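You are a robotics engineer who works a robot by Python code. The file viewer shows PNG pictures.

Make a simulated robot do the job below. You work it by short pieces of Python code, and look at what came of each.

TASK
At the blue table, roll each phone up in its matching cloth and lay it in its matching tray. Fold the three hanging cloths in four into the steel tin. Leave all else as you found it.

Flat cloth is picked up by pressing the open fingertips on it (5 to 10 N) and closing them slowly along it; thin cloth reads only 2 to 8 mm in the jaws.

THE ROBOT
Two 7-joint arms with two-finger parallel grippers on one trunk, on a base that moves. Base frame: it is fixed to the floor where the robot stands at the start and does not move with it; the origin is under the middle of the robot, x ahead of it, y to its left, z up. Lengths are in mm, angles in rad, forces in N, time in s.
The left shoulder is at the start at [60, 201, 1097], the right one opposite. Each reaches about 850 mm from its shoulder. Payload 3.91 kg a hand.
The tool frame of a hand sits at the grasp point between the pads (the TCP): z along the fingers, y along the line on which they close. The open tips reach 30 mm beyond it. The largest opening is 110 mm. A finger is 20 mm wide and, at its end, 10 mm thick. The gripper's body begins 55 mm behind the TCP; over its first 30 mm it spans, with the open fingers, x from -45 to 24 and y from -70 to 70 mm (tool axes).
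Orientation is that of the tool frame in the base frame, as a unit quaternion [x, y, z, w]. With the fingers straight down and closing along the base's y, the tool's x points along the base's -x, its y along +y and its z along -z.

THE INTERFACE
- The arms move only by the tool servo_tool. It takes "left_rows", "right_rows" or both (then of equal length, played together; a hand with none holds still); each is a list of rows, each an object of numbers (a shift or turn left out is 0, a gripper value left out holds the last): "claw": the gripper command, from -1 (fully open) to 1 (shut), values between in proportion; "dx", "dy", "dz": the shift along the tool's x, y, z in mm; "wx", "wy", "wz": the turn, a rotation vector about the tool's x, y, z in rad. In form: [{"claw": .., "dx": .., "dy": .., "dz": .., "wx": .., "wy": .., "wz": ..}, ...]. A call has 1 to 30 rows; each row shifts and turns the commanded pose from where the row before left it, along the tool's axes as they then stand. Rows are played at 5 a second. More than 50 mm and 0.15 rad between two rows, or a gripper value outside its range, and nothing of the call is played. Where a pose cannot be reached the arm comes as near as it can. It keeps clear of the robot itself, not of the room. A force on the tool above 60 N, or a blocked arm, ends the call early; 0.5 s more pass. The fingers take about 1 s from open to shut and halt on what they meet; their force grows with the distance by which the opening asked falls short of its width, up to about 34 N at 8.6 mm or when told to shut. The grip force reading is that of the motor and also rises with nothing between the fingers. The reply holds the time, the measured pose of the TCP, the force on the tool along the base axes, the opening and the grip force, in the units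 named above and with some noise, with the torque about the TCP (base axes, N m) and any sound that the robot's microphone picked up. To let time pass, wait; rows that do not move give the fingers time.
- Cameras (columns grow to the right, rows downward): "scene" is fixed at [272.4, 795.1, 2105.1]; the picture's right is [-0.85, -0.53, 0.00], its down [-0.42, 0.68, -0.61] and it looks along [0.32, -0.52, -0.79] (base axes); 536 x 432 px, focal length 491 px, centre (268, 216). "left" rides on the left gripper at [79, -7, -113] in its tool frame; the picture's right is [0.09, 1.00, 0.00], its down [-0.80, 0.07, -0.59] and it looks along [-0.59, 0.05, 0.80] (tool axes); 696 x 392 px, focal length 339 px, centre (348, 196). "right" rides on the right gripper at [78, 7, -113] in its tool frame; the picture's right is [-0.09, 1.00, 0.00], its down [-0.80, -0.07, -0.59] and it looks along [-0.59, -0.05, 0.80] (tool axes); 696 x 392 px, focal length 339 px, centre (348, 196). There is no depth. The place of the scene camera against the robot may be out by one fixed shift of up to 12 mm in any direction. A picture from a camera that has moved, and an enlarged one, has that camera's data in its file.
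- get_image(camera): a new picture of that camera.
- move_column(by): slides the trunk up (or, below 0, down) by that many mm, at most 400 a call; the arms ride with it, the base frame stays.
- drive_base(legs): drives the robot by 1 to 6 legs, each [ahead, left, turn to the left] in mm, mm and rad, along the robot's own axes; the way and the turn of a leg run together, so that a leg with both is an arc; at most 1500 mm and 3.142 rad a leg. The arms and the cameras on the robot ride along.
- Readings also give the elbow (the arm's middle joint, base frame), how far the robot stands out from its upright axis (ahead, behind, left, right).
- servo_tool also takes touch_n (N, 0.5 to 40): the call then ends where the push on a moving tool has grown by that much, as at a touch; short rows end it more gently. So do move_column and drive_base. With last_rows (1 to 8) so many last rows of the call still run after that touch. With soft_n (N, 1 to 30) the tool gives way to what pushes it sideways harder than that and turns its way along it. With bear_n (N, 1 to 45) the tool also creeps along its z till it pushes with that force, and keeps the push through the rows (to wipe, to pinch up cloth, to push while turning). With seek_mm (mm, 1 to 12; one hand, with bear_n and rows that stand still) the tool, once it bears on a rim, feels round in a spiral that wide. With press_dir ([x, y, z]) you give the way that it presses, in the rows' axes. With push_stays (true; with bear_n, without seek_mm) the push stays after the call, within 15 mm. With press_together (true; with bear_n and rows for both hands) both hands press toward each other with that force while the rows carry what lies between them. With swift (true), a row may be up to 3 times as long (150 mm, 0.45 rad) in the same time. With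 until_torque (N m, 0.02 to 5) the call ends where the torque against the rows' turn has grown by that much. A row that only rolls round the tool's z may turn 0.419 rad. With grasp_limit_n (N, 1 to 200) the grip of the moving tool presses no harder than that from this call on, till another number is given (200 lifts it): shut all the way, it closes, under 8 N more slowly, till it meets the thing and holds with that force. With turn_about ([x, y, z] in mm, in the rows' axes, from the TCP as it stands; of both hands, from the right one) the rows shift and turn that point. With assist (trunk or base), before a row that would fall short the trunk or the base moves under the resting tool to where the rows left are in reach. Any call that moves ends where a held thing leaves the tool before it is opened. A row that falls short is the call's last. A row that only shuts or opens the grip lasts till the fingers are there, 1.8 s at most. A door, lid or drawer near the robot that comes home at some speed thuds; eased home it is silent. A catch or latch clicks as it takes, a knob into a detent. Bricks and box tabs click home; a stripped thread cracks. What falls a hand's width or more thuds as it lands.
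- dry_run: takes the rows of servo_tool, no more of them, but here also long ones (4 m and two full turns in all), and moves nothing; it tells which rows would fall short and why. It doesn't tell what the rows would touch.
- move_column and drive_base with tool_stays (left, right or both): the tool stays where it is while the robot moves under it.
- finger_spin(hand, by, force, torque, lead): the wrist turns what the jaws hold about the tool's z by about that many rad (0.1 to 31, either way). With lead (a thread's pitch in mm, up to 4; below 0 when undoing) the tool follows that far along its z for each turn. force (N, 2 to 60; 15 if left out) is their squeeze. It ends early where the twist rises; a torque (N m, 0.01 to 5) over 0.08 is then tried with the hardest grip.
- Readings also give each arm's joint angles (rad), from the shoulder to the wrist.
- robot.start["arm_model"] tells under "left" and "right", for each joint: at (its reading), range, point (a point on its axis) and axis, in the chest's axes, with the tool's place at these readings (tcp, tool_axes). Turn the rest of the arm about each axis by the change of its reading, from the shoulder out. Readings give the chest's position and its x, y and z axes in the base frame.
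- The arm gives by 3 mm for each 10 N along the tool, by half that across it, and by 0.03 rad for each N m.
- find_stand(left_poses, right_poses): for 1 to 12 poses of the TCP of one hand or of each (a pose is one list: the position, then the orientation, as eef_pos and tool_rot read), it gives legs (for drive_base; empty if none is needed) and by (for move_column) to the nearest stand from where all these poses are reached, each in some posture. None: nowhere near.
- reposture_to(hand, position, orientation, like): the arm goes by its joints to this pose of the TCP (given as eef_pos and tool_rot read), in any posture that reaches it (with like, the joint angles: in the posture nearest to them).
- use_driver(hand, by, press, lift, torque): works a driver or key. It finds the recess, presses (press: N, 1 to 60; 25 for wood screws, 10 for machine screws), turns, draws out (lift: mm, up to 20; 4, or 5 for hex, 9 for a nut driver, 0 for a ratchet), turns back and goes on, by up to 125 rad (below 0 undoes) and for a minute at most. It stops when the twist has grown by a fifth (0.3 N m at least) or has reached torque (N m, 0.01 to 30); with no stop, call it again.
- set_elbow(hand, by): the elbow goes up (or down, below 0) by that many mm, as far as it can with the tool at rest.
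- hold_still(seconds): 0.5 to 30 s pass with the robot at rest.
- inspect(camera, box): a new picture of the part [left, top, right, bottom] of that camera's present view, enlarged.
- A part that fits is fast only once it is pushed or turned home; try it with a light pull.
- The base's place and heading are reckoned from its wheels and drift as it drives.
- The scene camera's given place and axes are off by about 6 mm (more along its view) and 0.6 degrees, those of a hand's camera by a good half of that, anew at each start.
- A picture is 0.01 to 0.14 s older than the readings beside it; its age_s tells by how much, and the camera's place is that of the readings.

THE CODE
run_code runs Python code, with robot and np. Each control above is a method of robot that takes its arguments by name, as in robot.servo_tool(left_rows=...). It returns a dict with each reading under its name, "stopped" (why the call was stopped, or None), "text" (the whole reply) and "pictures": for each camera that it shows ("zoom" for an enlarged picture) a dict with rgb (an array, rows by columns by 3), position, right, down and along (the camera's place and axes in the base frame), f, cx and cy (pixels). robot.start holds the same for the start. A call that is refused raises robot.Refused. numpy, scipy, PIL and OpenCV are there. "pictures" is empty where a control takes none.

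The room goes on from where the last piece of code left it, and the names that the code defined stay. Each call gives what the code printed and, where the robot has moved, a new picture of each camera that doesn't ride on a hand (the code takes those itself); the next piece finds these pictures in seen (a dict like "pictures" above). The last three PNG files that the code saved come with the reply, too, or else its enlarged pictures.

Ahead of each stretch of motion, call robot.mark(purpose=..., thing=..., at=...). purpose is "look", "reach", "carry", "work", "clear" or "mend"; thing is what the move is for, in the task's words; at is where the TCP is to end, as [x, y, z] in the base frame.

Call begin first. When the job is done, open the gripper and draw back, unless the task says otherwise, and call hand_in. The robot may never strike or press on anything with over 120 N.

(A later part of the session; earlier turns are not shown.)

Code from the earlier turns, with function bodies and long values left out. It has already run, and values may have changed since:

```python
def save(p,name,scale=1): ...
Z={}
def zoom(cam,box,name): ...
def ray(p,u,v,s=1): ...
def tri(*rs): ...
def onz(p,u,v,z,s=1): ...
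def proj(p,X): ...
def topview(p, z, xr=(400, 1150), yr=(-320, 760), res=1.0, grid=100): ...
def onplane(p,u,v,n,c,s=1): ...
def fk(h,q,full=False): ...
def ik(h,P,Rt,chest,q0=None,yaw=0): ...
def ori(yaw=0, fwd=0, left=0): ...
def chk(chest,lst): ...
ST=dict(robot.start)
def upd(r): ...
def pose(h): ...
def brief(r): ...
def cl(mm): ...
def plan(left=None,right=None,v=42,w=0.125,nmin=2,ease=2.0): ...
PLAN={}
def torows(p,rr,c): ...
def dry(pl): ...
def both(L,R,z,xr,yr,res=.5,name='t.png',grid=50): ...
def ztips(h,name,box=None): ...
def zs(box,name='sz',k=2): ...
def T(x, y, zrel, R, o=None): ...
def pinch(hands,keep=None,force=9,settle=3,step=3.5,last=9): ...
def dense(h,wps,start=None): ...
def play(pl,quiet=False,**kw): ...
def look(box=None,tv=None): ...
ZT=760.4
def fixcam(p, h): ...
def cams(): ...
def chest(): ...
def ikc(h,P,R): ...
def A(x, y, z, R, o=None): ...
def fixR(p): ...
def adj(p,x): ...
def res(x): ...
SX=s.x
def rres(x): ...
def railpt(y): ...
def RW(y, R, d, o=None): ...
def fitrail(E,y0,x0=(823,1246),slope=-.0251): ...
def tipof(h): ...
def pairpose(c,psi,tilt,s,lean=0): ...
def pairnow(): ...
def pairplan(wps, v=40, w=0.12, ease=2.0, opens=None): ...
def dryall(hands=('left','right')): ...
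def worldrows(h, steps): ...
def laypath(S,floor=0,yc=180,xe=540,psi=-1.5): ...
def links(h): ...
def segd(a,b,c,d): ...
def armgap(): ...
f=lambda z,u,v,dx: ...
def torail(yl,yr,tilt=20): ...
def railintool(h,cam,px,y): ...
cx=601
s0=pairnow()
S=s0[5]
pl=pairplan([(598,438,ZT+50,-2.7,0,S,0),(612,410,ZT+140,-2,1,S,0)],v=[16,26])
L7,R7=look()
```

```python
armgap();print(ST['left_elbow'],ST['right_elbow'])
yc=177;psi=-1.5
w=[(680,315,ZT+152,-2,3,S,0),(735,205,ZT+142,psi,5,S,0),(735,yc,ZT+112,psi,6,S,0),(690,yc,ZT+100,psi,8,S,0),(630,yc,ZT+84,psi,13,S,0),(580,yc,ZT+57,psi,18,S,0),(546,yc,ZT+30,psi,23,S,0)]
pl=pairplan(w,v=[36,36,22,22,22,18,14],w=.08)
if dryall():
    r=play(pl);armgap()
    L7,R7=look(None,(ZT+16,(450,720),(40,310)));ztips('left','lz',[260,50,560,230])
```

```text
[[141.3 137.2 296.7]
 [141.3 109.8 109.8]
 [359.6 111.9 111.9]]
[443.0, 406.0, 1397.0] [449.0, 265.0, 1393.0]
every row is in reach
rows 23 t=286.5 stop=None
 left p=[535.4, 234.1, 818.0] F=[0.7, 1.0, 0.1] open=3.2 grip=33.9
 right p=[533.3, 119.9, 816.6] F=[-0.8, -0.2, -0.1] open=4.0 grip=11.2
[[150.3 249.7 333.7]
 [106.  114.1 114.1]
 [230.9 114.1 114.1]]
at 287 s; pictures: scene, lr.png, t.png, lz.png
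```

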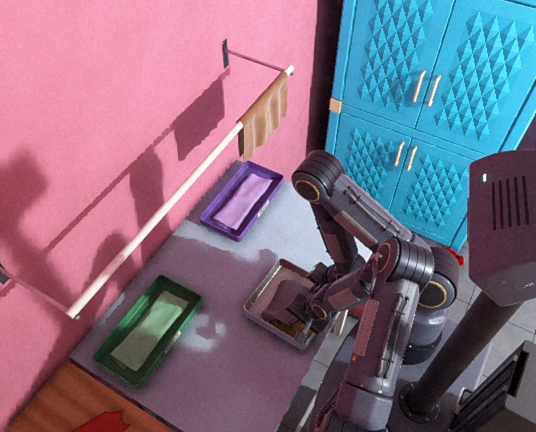

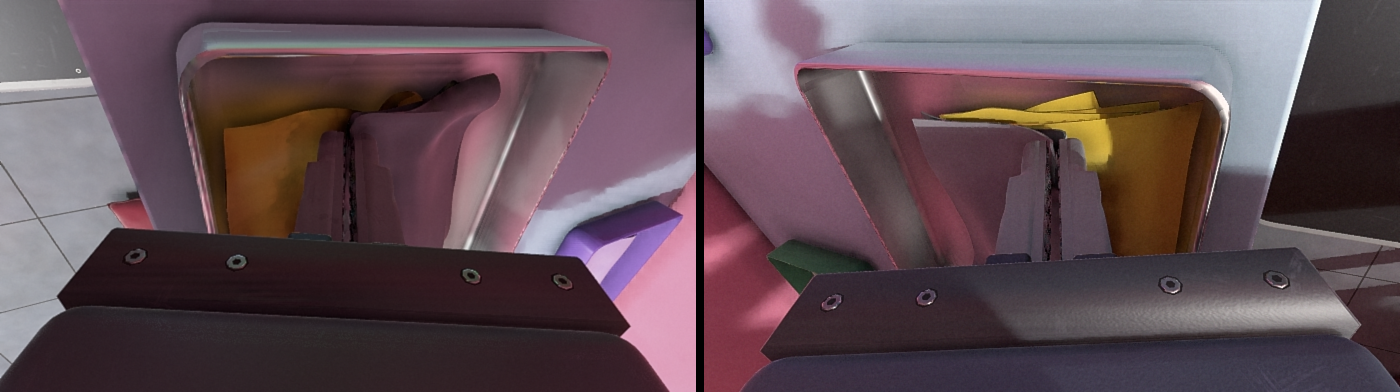

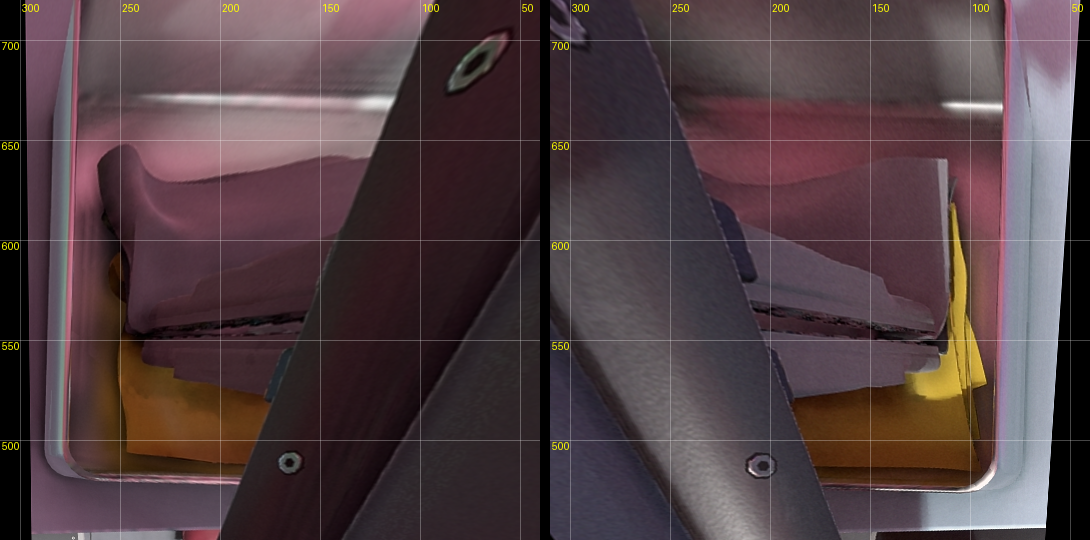

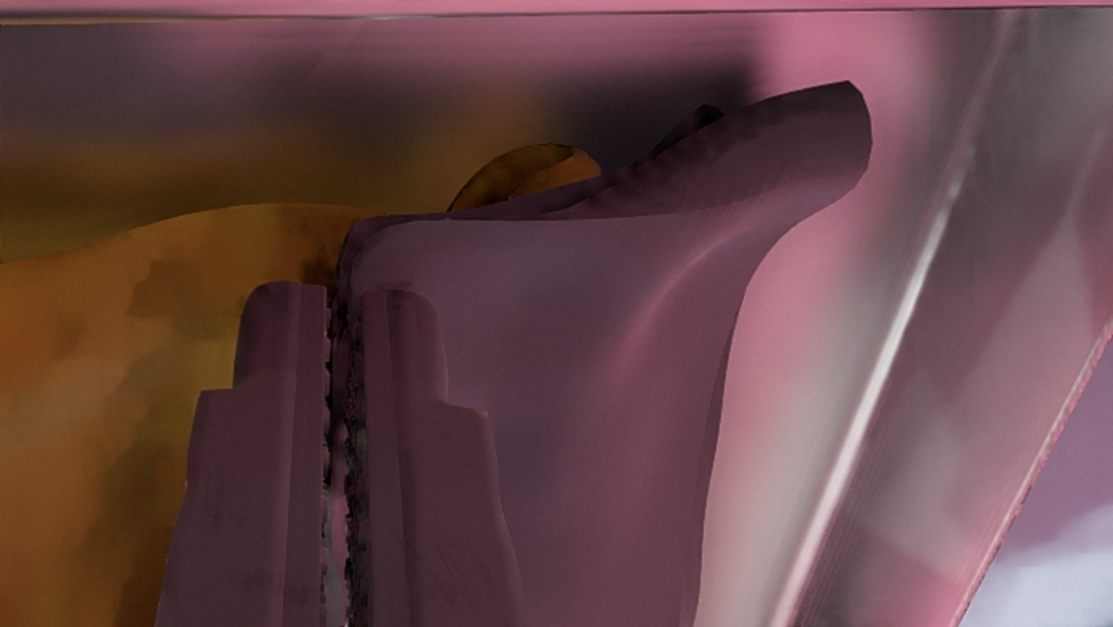

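```python
robot.mark(purpose='clear',thing='grey cloth',at=[580,250,920])
pl=pairplan([(544,yc,ZT+29,psi,22,S,0),(530,yc,ZT+30,psi,17,S,0),(520,yc,ZT+46,psi,11,S,0),(535,yc,ZT+85,psi,7,S+10,0),(590,yc,ZT+140,0,6,S+45,0)],v=[2,8,12,22,30],w=.08,opens=[16,16,16,24,40],ease=1.2)
if dryall():
    r=play(pl);armgap();print(ST['left_elbow'],ST['right_elbow'],ST['left_joint angles'])
    L7,R7=look(None,(ZT+18,(450,720),(40,310)));zs([240,255,345,355])
```

```text
every row is in reach
rows 10 t=289.7 stop=None
 left p=[586.5, 259.2, 929.1] F=[0.0, 0.8, 0.1] open=40.2 grip=0.0
 right p=[586.6, 96.7, 931.0] F=[-0.3, -0.1, -0.1] open=40.0 grip=0.0
[[189.5 225.7 366. ]
 [176.4 163.8 163.8]
 [293.3 163.8 162.4]]
[351.0, 295.0, 1360.0] [445.0, 98.0, 1425.0] [-1.293, 1.199, -0.794, 1.796, -2.398, -0.649, 1.731]
at 290 s; pictures: scene, lr.png, t.png, sz.png
```

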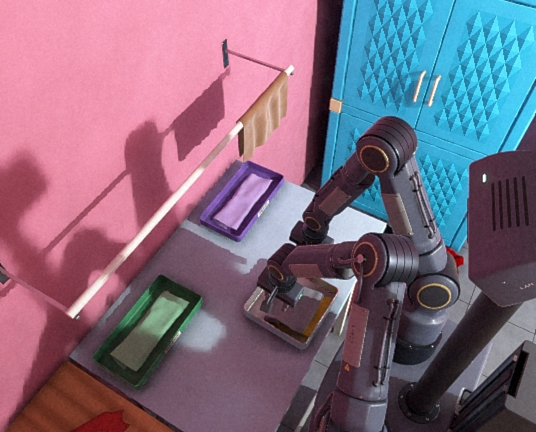

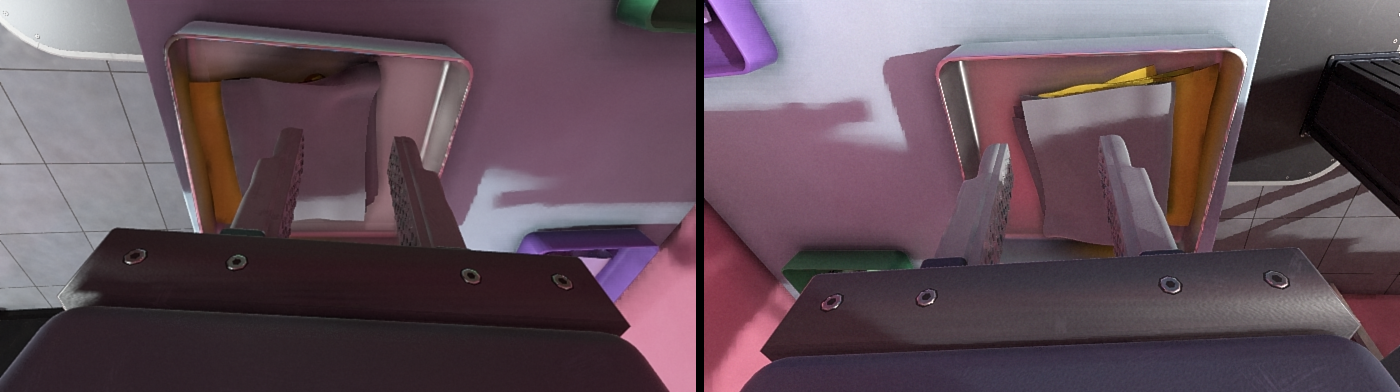

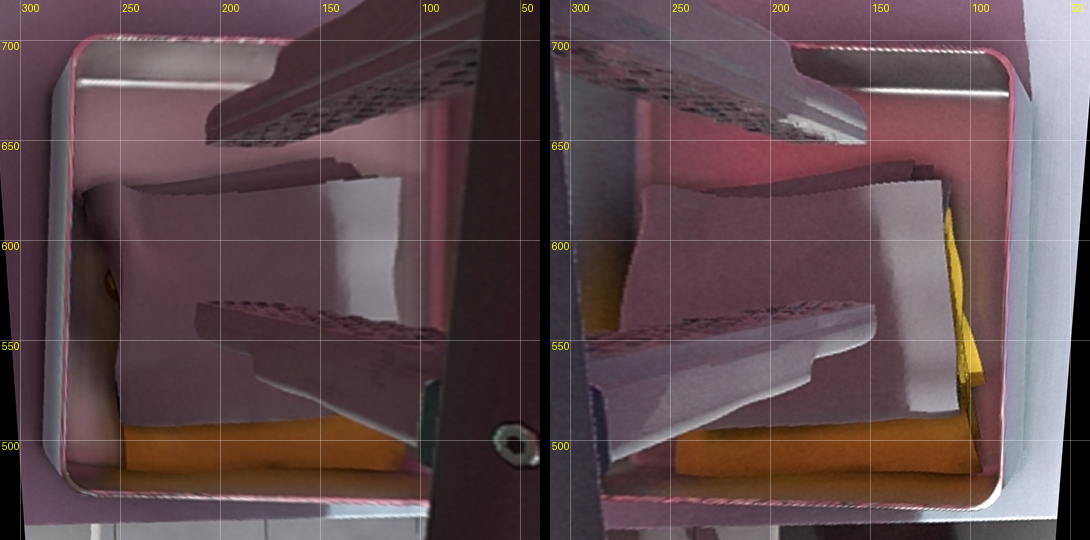

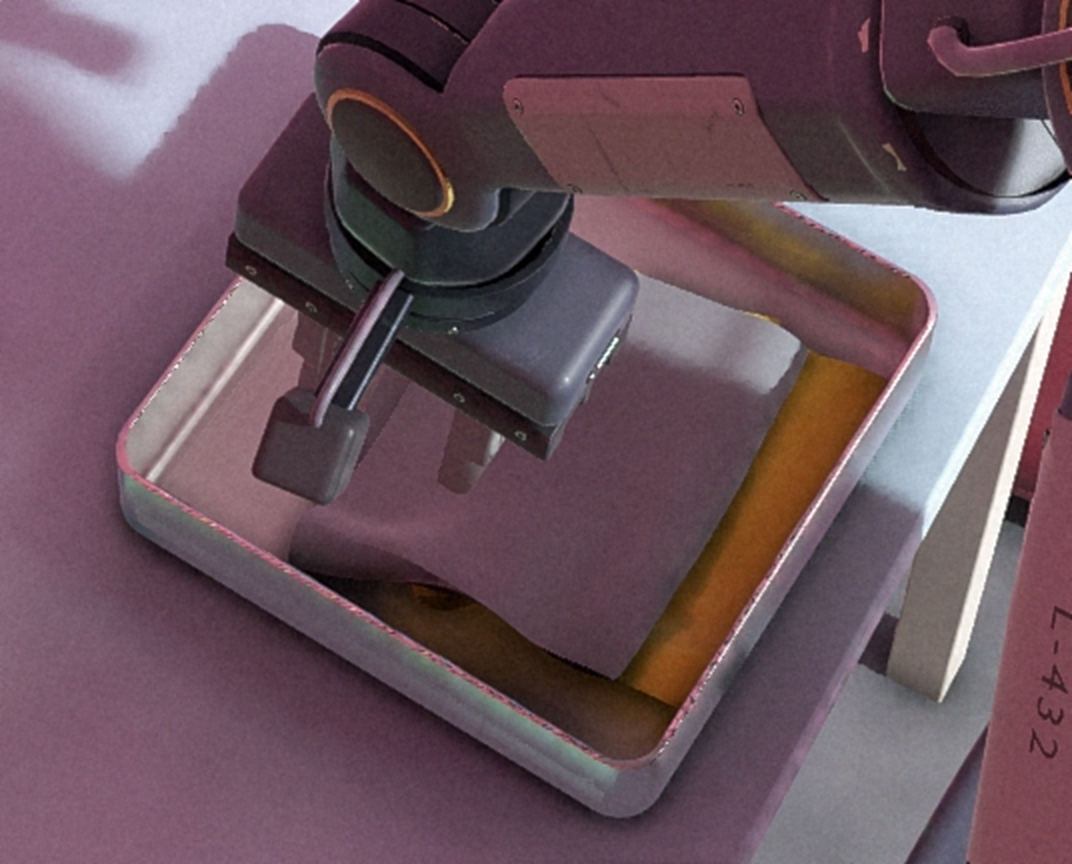

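```python
bx,by,_=ST['robot x, y, heading']
for z in (250,300,350): print(z,[ (onz(L7,u,v,z)-[bx,by,0]).round() for u,v in[(2,32),(60,58),(140,60)]],[(onz(R7,u,v,z)-[bx,by,0]).round() for u,v in[(526,185),(600,186),(660,168)]])
print([onz(adj(Z['zf'],SX),u,v,z,2).round() for u,v,z in [(565,487,50),(305,378,50),(525,491,0),(270,470,0)]])
zs([320,220,470,380]);ztips('right','rz',[500,0,696,250])
```

```text
250 [array([-217., -192.,  250.]), array([-132., -236.,  250.]), array([  23., -232.,  250.])] [array([ 19., 237., 250.]), array([-163.,  243.,  250.]), array([-282.,  191.,  250.])]
300 [array([-181., -180.,  300.]), array([-100., -221.,  300.]), array([  45., -217.,  300.])] [array([ 41., 202., 300.]), array([-130.,  208.,  300.]), array([-241.,  158.,  300.])]
350 [array([-144., -167.,  350.]), array([ -69., -206.,  350.]), array([  67., -202.,  350.])] [array([ 63., 167., 350.]), array([-96., 172., 350.]), array([-200.,  126.,  350.])]
[array([ 211., -276.,   50.]), array([ 506., -247.,   50.]), array([ 245., -275.,    0.]), array([ 495., -151.,    0.])]
at 290 s; pictures: sz.png, rz.png
```

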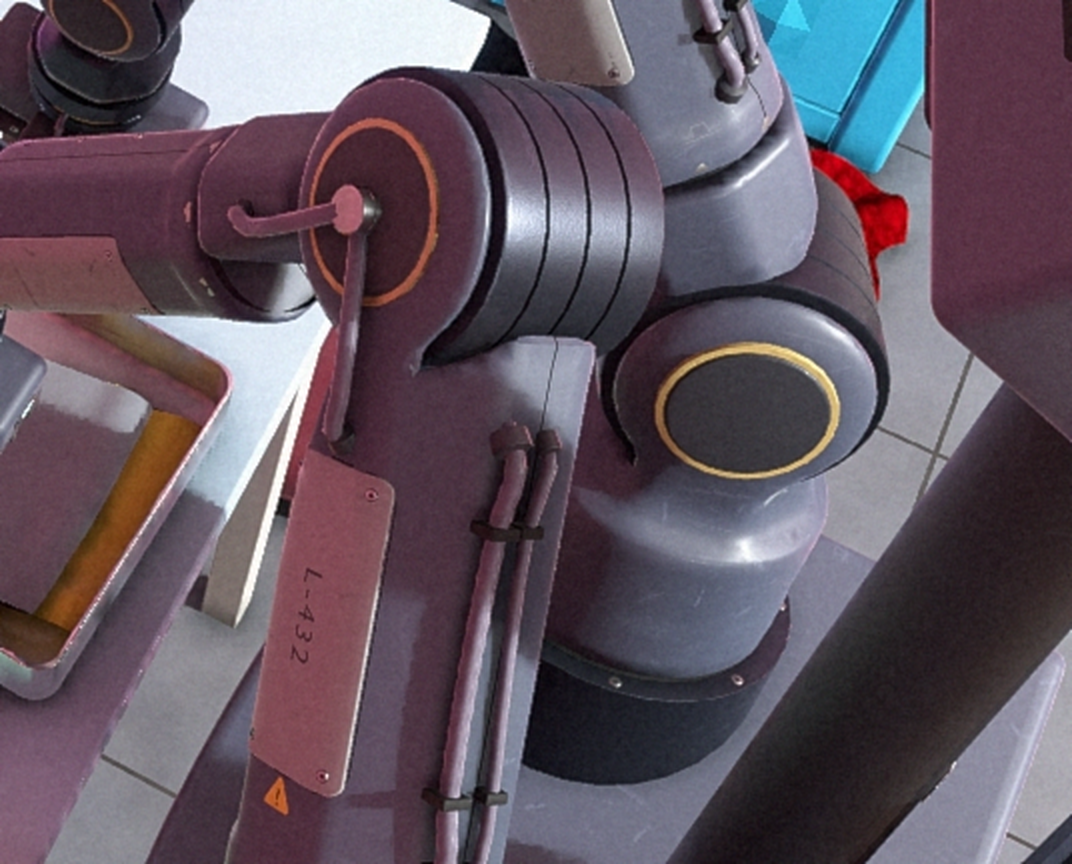

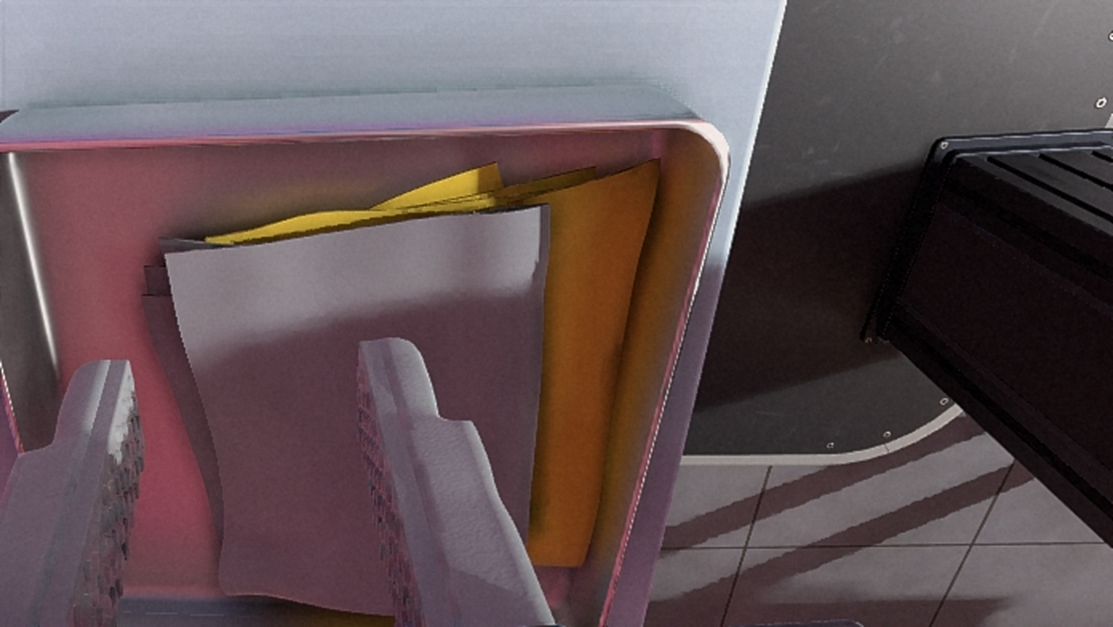

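```python
import inspect as _i
print(ST.keys())
r=robot.get_image(camera='scene')
save(r['pictures']['scene']['rgb'],'s.png') if False else None
from PIL import Image
Image.fromarray(r['pictures']['scene']['rgb']).resize((1072,864),Image.LANCZOS).save('s.png')
```

```text
dict_keys(['stopped', 'text', 'time', 'left_eef_pos', 'left_tool_rot', 'left_ft_force', 'left_torque', 'left_opening', 'left_grasp_force', 'left_joint angles', 'left_elbow', 'right_eef_pos', 'right_tool_rot', 'right_ft_force', 'right_torque', 'right_opening', 'right_grasp_force', 'right_joint angles', 'right_elbow', 'trunk travel left (down, up)', 'robot x, y, heading', 'stands out', 'chest position', 'chest axes', 'pictures', 'arm_model', "right joints allow a turn about the tool's z of", 'a touch in row 4; it went on from row 7', 'left_mean force', 'right_mean force', 'stopped in row 5 (right hand)', "left joints allow a turn about the tool's z of", 'stopped in row 3 (right hand)', 'stopped in row 5 (left hand)', 'left_still pressing with', 'right hand out of reach, approached as far as the arm can'])
at 290 s; pictures: s.png
```

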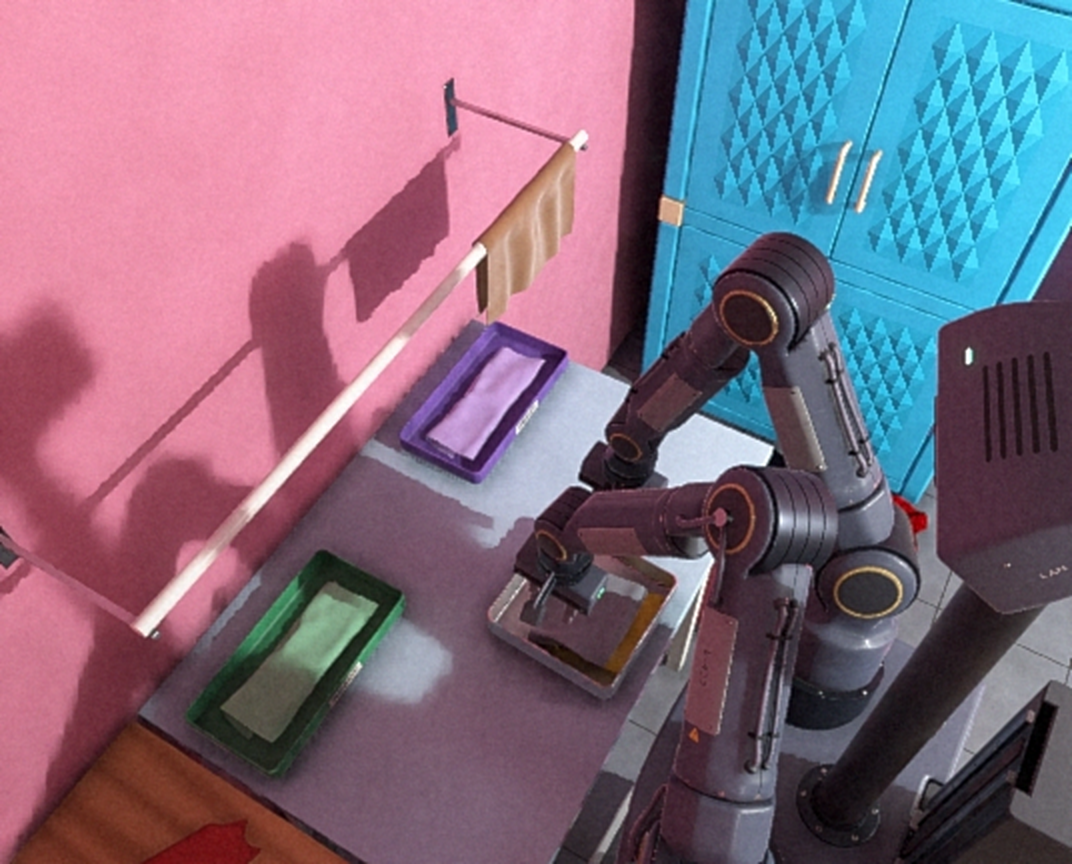

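```python
S=r['pictures']['scene']
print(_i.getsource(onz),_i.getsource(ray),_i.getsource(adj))
for uv in [(642,385),(880,520),(925,495),(915,520),(570,362),(770,440)]:
    print(uv, np.round(onz(S,uv[0],uv[1],0,2)) if True else None)
print(ST['stands out'],ST['left_elbow'],ST['right_elbow'],ST['robot x, y, heading'])
print(np.round(ST['left_joint angles'],2),np.round(ST['right_joint angles'],2))
armgap()
```

```text
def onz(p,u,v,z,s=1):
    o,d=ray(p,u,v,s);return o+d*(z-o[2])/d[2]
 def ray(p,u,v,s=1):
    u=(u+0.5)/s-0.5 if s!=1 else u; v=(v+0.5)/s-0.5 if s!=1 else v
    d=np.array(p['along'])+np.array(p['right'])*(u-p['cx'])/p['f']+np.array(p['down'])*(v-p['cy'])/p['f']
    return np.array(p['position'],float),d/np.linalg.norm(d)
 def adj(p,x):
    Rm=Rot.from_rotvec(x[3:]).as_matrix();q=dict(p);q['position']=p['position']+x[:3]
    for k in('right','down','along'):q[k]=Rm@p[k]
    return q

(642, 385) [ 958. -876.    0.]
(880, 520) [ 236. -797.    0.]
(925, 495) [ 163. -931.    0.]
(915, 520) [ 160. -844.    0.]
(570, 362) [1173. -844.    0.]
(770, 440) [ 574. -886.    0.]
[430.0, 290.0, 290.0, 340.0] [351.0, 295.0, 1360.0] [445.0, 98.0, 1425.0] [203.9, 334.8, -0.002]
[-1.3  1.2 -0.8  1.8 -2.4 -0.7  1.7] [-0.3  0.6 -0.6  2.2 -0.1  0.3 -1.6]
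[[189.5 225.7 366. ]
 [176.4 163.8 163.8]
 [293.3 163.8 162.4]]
at 290 s; pictures: none, as the robot has not moved
```

```python
robot.mark(purpose='reach',thing='brown hanging cloth',at=[822,9,1258])
r=robot.drive_base(legs=[[2,-312,0]]);upd(r);brief(r)
print(ST['robot x, y, heading'],ST['left_elbow'],ST['right_elbow'])
pl=torail(9,-189);print(len(pl['left']));dryall()
print(np.round(PLAN['left'][0][::3]),np.round(PLAN['right'][0][::3]))
L,R=look([200,40,340,180])
```

```text
t=291.9 stop=None
 left p=[586.3, -51.1, 929.5] F=[0.1, 0.4, -0.4] open=40.2 grip=0.1
 right p=[585.2, -213.6, 931.3] F=[-0.5, 0.2, -0.4] open=40.0 grip=0.0
[201.9, 23.2, -0.005] [351.0, -16.0, 1361.0] [444.0, -212.0, 1425.0]
18
every row is in reach
[[ 586.  -51.  930.]
 [ 639.  -36.  995.]
 [ 695.  -16. 1102.]
 [ 717.    5. 1230.]
 [ 775.    9. 1301.]
 [ 822.    9. 1288.]
 [ 829.    9. 1266.]] [[ 585. -214.  931.]
 [ 641. -207.  996.]
 [ 700. -199. 1102.]
 [ 722. -191. 1230.]
 [ 780. -189. 1301.]
 [ 827. -189. 1288.]
 [ 834. -189. 1266.]]
at 292 s; pictures: scene, lr.png, sz.png
```

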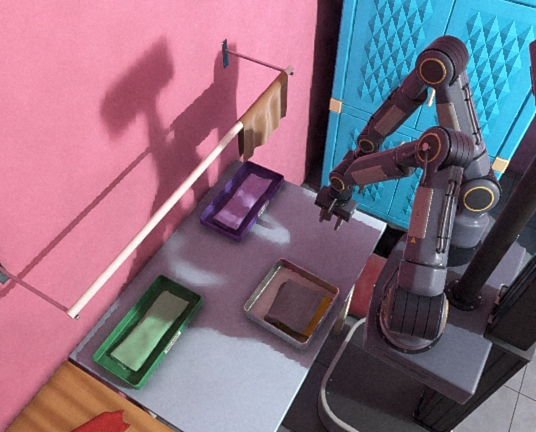

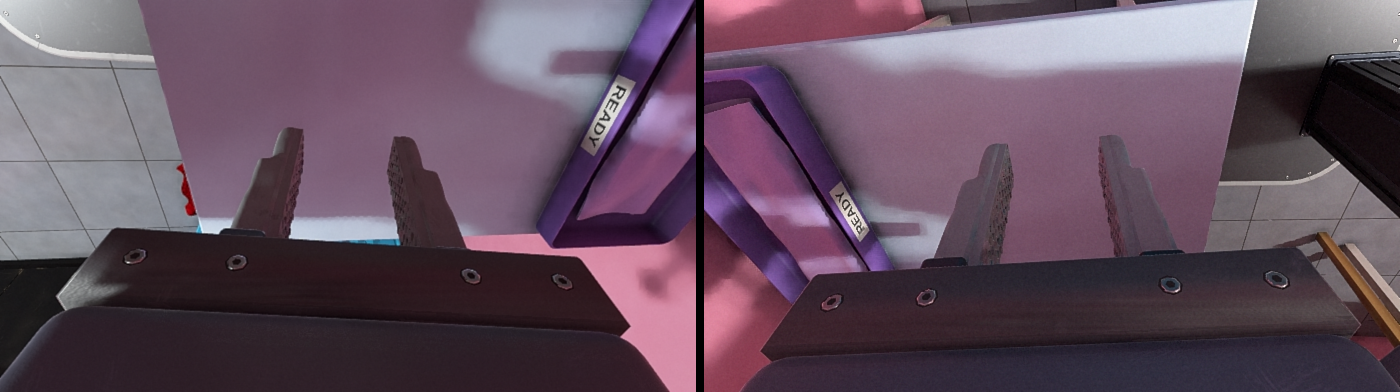

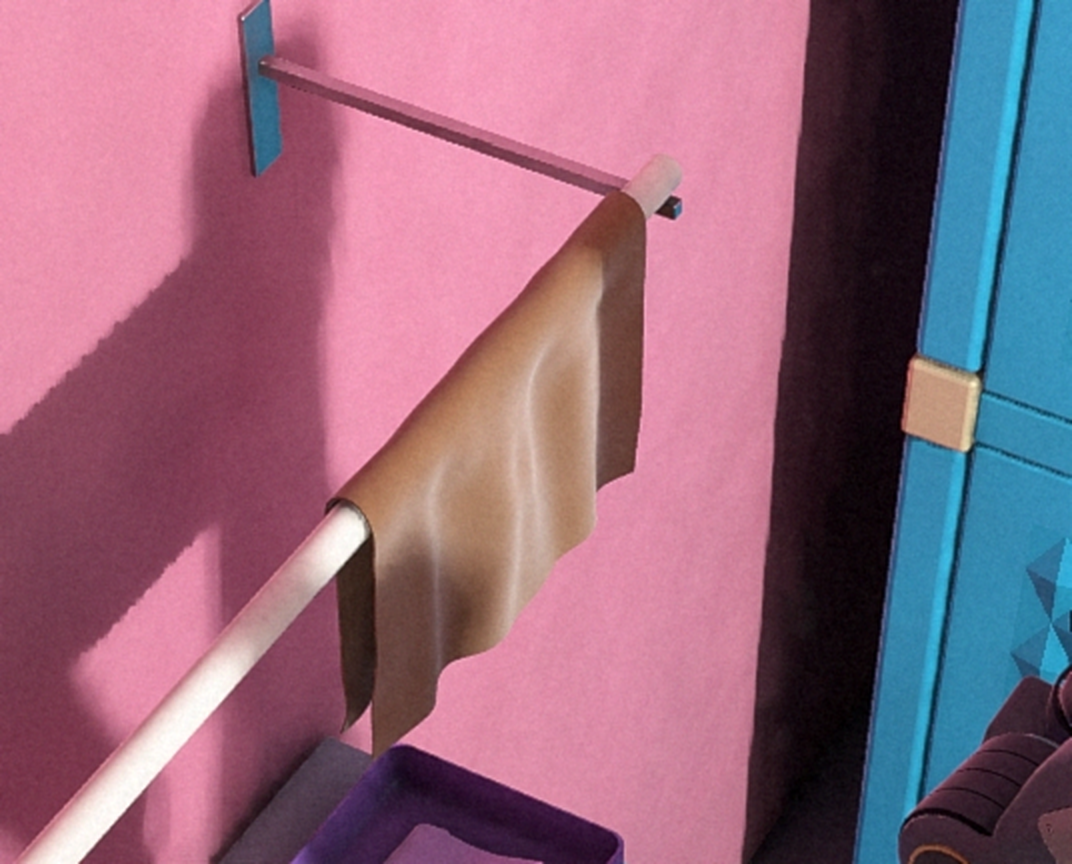

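```python
r=play(pl);armgap();print(ST['left_elbow'],ST['right_elbow'])
Lb,Rb=cams();save(Lb,'Lb.png',2);save(Rb,'Rb.png',2)
```

```text
rows 18 t=296.4 stop=None
 left p=[829.4, 7.0, 1266.3] F=[0.1, 0.3, -0.1] open=46.2 grip=0.1
 right p=[832.7, -190.5, 1266.7] F=[-0.7, -0.1, -0.1] open=46.0 grip=0.1
[[252.8 258.9 398.2]
 [252.7 196.3 196.3]
 [366.4 196.3 196.3]]
[466.0, 60.0, 1356.0] [449.0, -190.0, 1423.0]
at 296 s; pictures: scene, Lb.png, Rb.png
```

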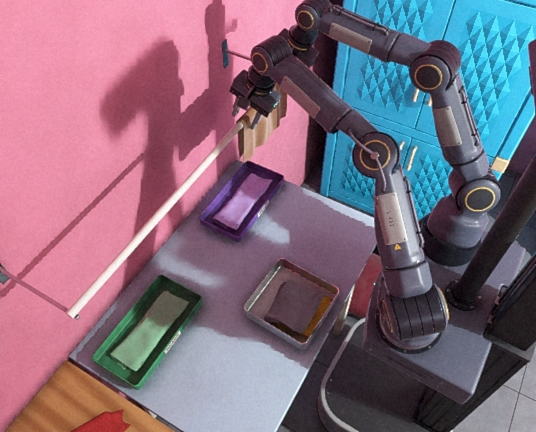

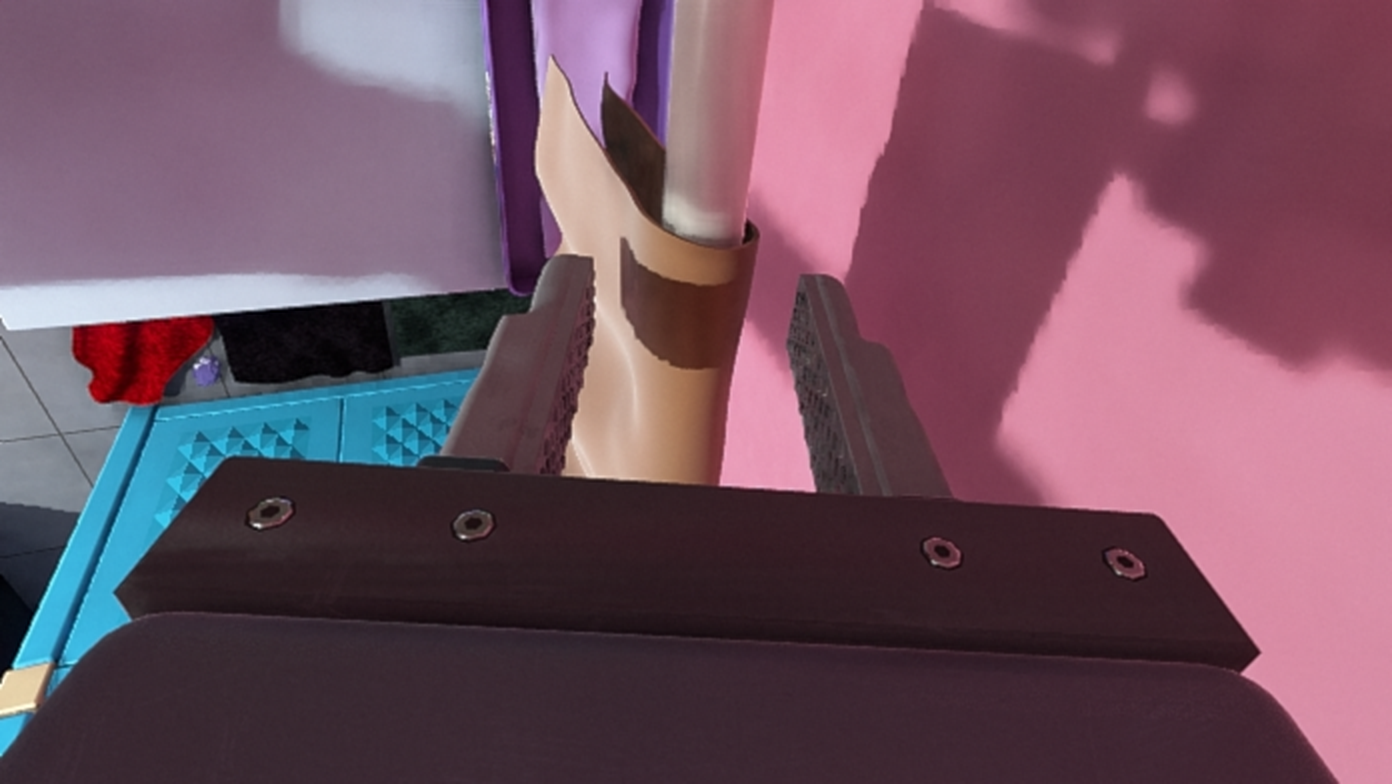

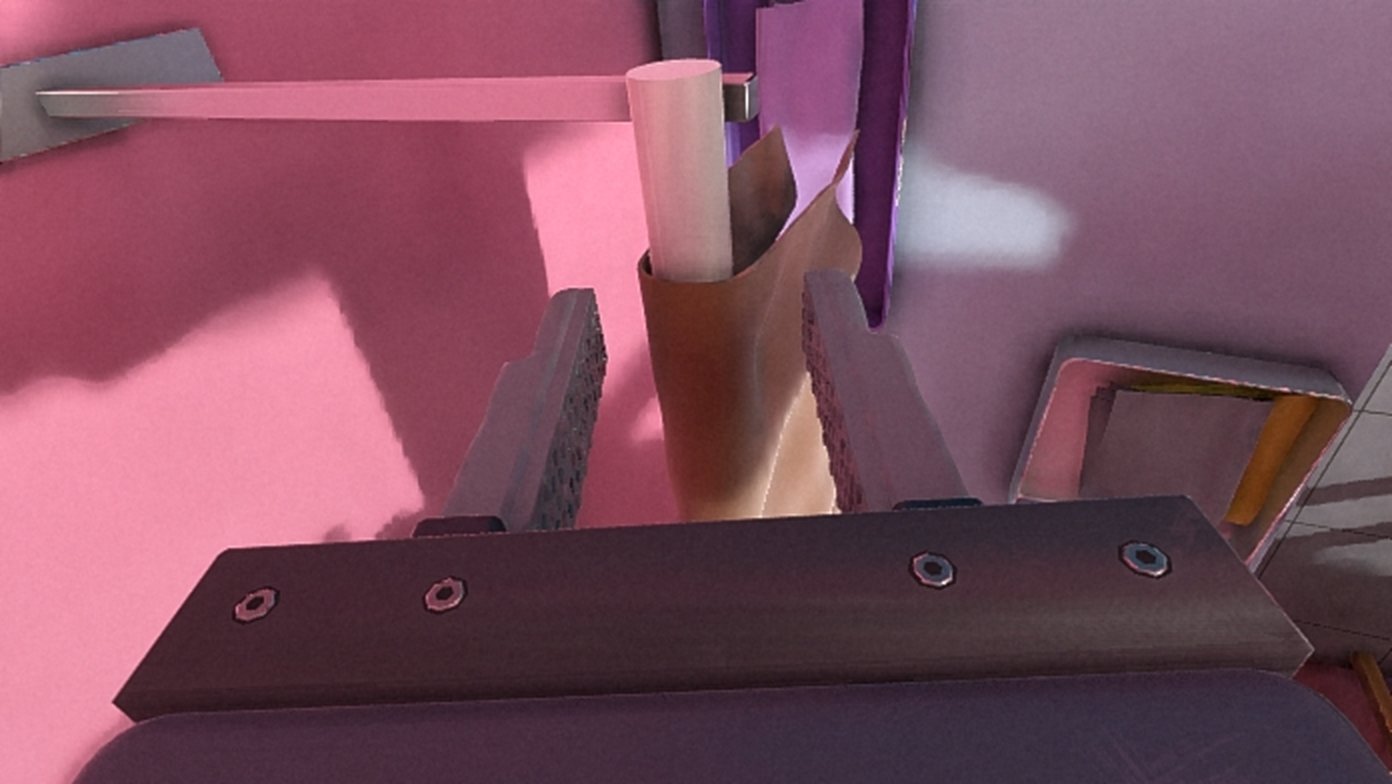

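```python
def edge(cam,u,v,w=10):
    im=np.asarray(Image.fromarray(cam['rgb']).resize((1392,784),Image.LANCZOS)).astype(float)
    row=im[v-4:v+5,u-w:u+w+1].mean(0);g=np.linalg.norm(np.diff(row,axis=0),axis=1);k=g.argmax()
    a=max(k-2,0);b=min(k+3,len(g));return (u-w+0.5+(g[a:b]*np.arange(a,b)).sum()/g[a:b].sum(),v)
eL=[edge(Lb,676,15),edge(Lb,665,185),edge(Lb,772,15),edge(Lb,748,175)]
eR=[edge(Rb,634,140),edge(Rb,647,235),edge(Rb,726,140),edge(Rb,731,235)]
print(np.round(eL,1),np.round(eR,1))
qL=railintool('left',Lb,eL,7);qR=railintool('right',Rb,eR,-190);print(qL,qR)
# cloth edges on the rail top
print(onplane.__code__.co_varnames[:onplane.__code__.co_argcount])
print(np.round(onz(Lb,712,246,qL[0][1]+10.5,2)),np.round(onz(Rb,690,281,qR[0][1]+10.5,2)))
print(np.round(tipof('left')),np.round(tipof('right')))
```

```text
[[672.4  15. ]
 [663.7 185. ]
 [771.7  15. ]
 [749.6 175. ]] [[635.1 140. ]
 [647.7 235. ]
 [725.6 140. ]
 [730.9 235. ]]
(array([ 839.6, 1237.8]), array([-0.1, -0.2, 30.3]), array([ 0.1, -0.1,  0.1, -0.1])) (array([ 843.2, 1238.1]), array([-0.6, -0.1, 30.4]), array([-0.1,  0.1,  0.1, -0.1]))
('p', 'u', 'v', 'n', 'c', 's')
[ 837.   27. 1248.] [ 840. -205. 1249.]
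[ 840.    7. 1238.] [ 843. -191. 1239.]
at 296 s; pictures: none, as the robot has not moved
```

```python
robot.mark(purpose='reach',thing='brown hanging cloth',at=np.round(pose('left')[0]+pose('left')[1][:,2]*7.3).tolist())
def dn(dx,dy,dz):
    return [dict(dx=dx/2,dy=dy/2,dz=dz/2,claw=cl(42)),dict(dx=dx/2,dy=dy/2,dz=dz/2,claw=cl(36)),dict(claw=cl(28)),dict(claw=1),dict(claw=1),dict(claw=1),dict(claw=1)]
r=play(dict(left=dn(0,0.4,7.3),right=dn(-3,-0.6,7.4)),grasp_limit_n=10)
print(r['text'][-900:])
for h in('left','right'):
    p,R=pose(h);print(h,np.round(R.T@np.array(ST[h+'_ft_force']),2),np.round(R.T@np.array(ST[h+'_mean force']),2))
L,R=look()
```

```text
rows 7 t=299.4 stop=None
 left p=[832.1, 7.6, 1260.1] F=[0.6, 2.5, 1.9] open=20.8 grip=9.3
 right p=[835.7, -187.4, 1260.3] F=[-3.7, -0.9, -0.2] open=21.8 grip=7.2
rque: [-0.05, 0.01, 0.0]
left_opening: 20.8
left_grasp_force: 9.3
left_joint angles: [-0.843, 1.136, -1.347, 0.565, -2.41, -1.555, 1.761]
left_elbow: [469.0, 59.0, 1353.0]
right_eef_pos: [835.7, -187.4, 1260.3]
right_tool_rot: [0.705, -0.688, 0.123, -0.12]
right_ft_force: [-3.7, -0.9, -0.2]
right_mean force: [-2.58, -0.62, -0.23]
right_torque: [-0.06, -0.07, 0.06]
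right_opening: 21.8
right_grasp_force: 7.2
right_joint angles: [-0.421, 0.663, -0.496, 0.866, -0.056, 1.332, -1.588]
right_elbow: [453.0, -189.0, 1421.0]
left joints allow a turn about the tool's z of: [4.887, -1.222]
right joints allow a turn about the tool's z of: [4.887, -1.571]
trunk travel left (down, up): [-585.0, 5.0]
robot x, y, heading: [201.9, 23.4, -0.005]
stands out: [670.0, 290.0, 300.0, 310.0]
chest position: [206.9, 25.0, 1141.1]
chest axes: [[1.0, -0.0054, -0.0021], [0.0054, 1.0, 0.0006], [0.0021, -0.0006, 1.0]]
left [ 2.5  1.3 -1.6] [ 1.5  0.6 -0.6]
right [ 0.8  3.6 -1.1] [ 0.6  2.5 -0.7]
at 300 s; pictures: scene, lr.png
```

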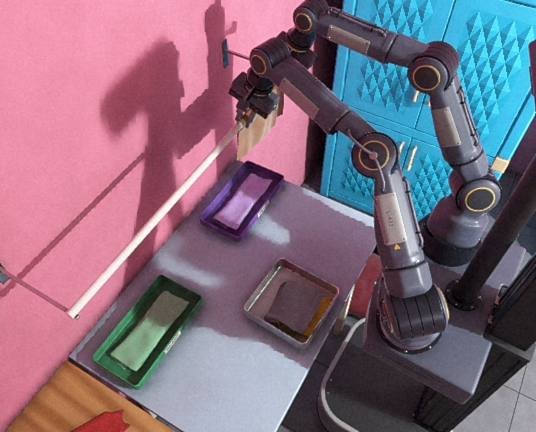

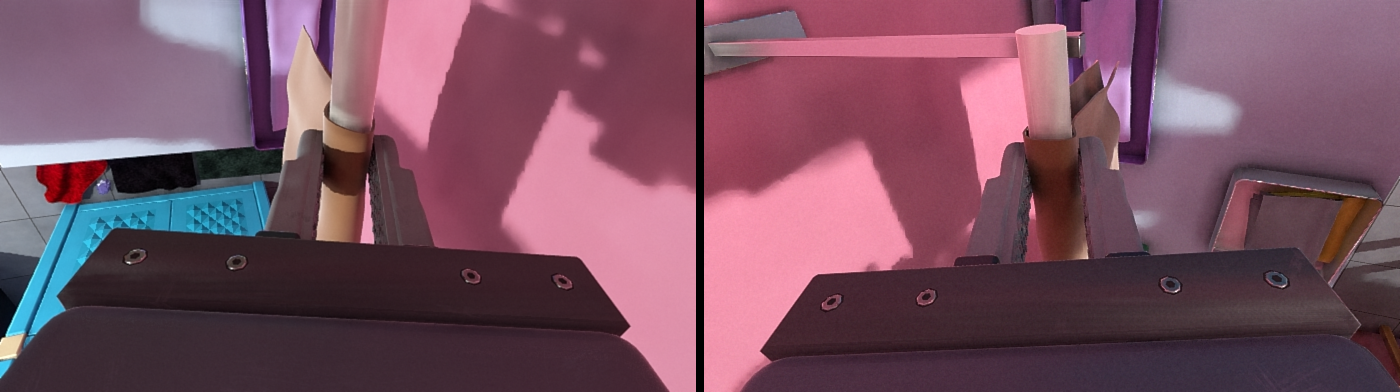

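```python
robot.mark(purpose='carry',thing='brown hanging cloth',at=[822,8,1285])
def up(dy): return [dict(dy=dy if i==0 else 0,dz=-1.7,claw=1) for i in range(5)]
r=play(dict(left=up(0.2),right=up(0.55)))
for h in('left','right'):
    p,R=pose(h);print(h,np.round(R.T@np.array(ST[h+'_ft_force']),2))
L,R=look()
```

```text
rows 5 t=301.1 stop=None
 left p=[829.9, 6.9, 1266.5] F=[-2.4, 1.3, -6.5] open=20.6 grip=9.0
 right p=[833.9, -187.8, 1266.2] F=[1.7, 0.4, -4.4] open=20.8 grip=8.7
left [ 1.4 -4.4  5.3]
right [-0.4 -0.1  4.7]
at 301 s; pictures: scene, lr.png
```

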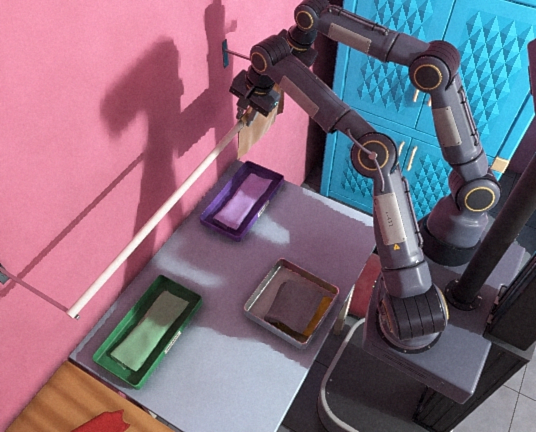

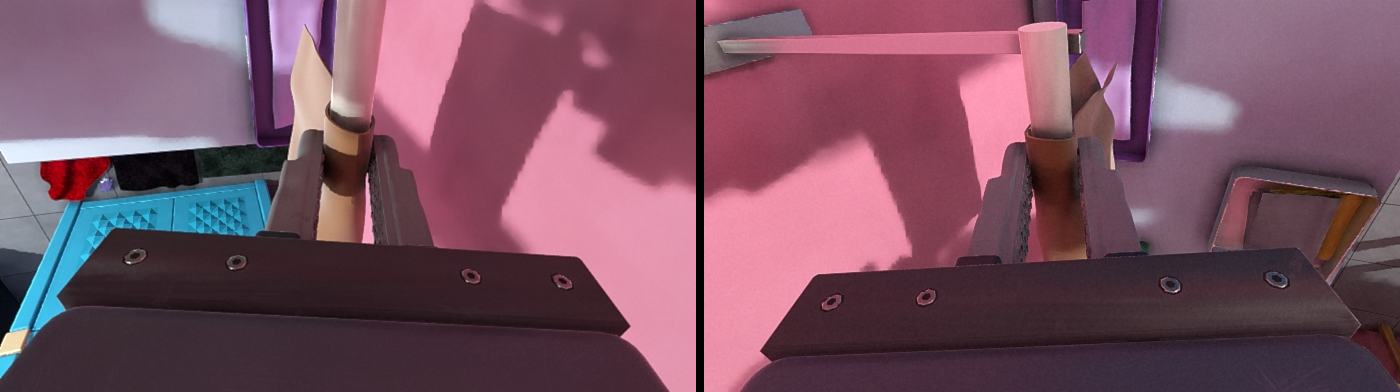

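```python
def up2(dy): return [dict(dy=dy if i==0 else 0,dz=-0.7 if i<2 else -1.3,claw=1) for i in range(15)]
r=play(dict(left=up2(-0.65),right=up2(0.0)),grasp_limit_n=200)
L,R=look([200,40,340,180])
```

```text
rows 15 t=304.4 stop=None
 left p=[822.6, 7.0, 1284.5] F=[0.3, 0.8, 0.1] open=3.2 grip=5.3
 right p=[826.7, -187.3, 1285.4] F=[-0.7, -0.1, -0.3] open=9.6 grip=29.7
at 305 s; pictures: scene, lr.png, sz.png
```

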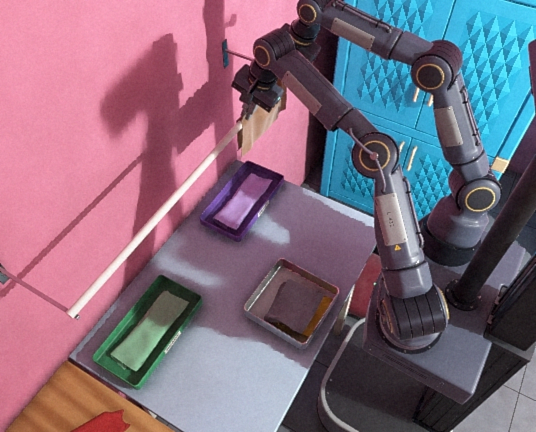

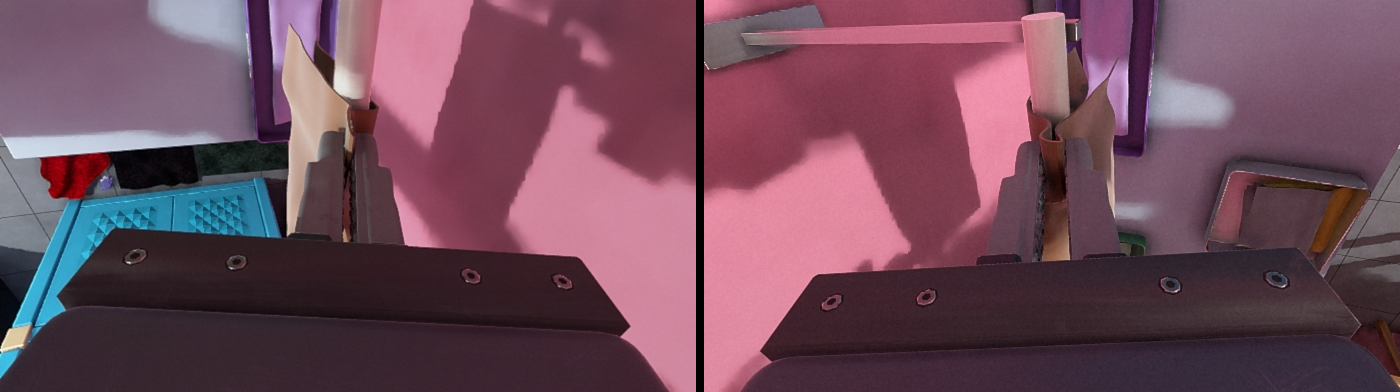

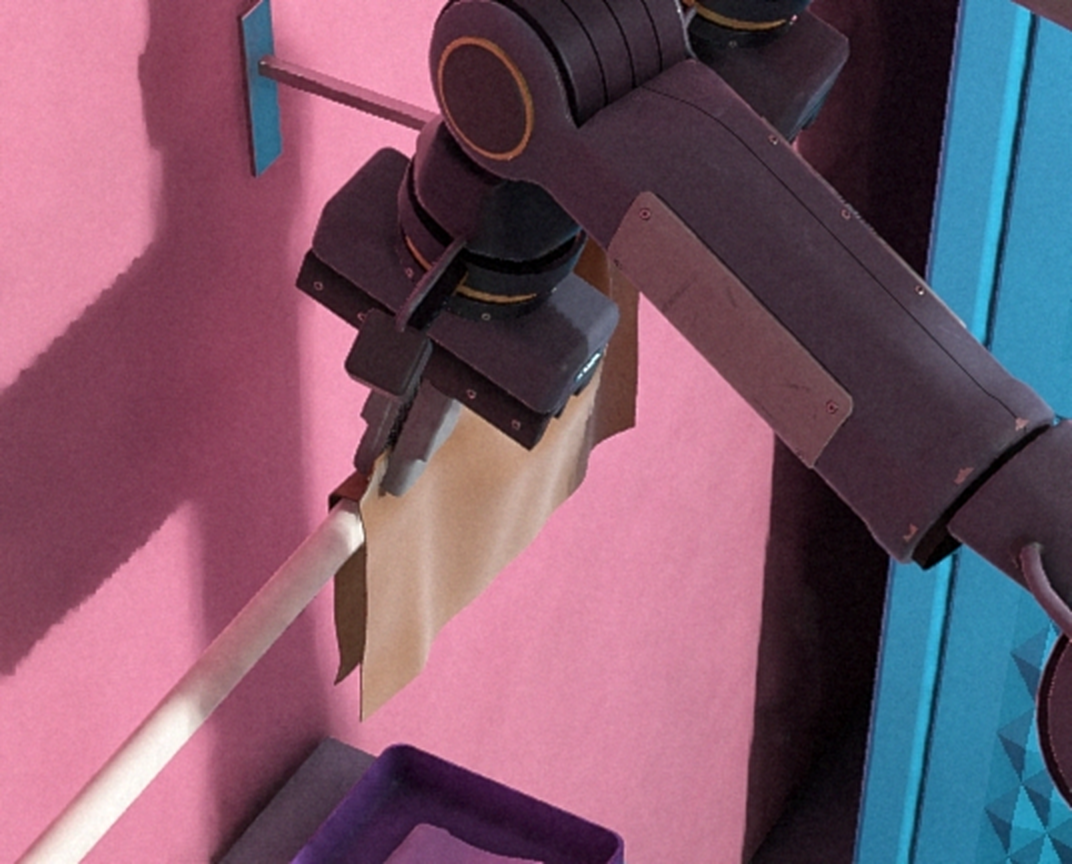

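```python
print(np.round(pairnow(),1))
sp=196.5
wps=[(806,-90,1308,1.5,23,sp,0),(708,-80,1345,-1,20,sp,0),(646,-42,1230,-30,10,sp,0),(612,8,1040,-70,3,sp,0),(604,25,ZT+156,-90,0,sp,0)]
pl=pairplan(wps,v=[22,30,44,44,34]);print(len(pl['left']));ok=dryall()
print(np.round(PLAN['left'][0][::3]),np.round(PLAN['right'][0][::3]))
```

```text
[ 834.9  -90.1 1256.7    1.2   19.9  194.4   -0. ]
23
every row is in reach
[[ 823.    7. 1284.]
 [ 802.    8. 1324.]
 [ 734.   13. 1365.]
 [ 686.   29. 1352.]
 [ 691.   46. 1259.]
 [ 699.   50. 1167.]
 [ 704.   43. 1070.]
 [ 703.   30.  977.]] [[ 827. -187. 1285.]
 [ 808. -188. 1325.]
 [ 735. -184. 1365.]
 [ 660. -166. 1352.]
 [ 592. -124. 1259.]
 [ 547.  -74. 1167.]
 [ 519.  -24. 1070.]
 [ 507.   15.  977.]]
at 305 s; pictures: scene
```

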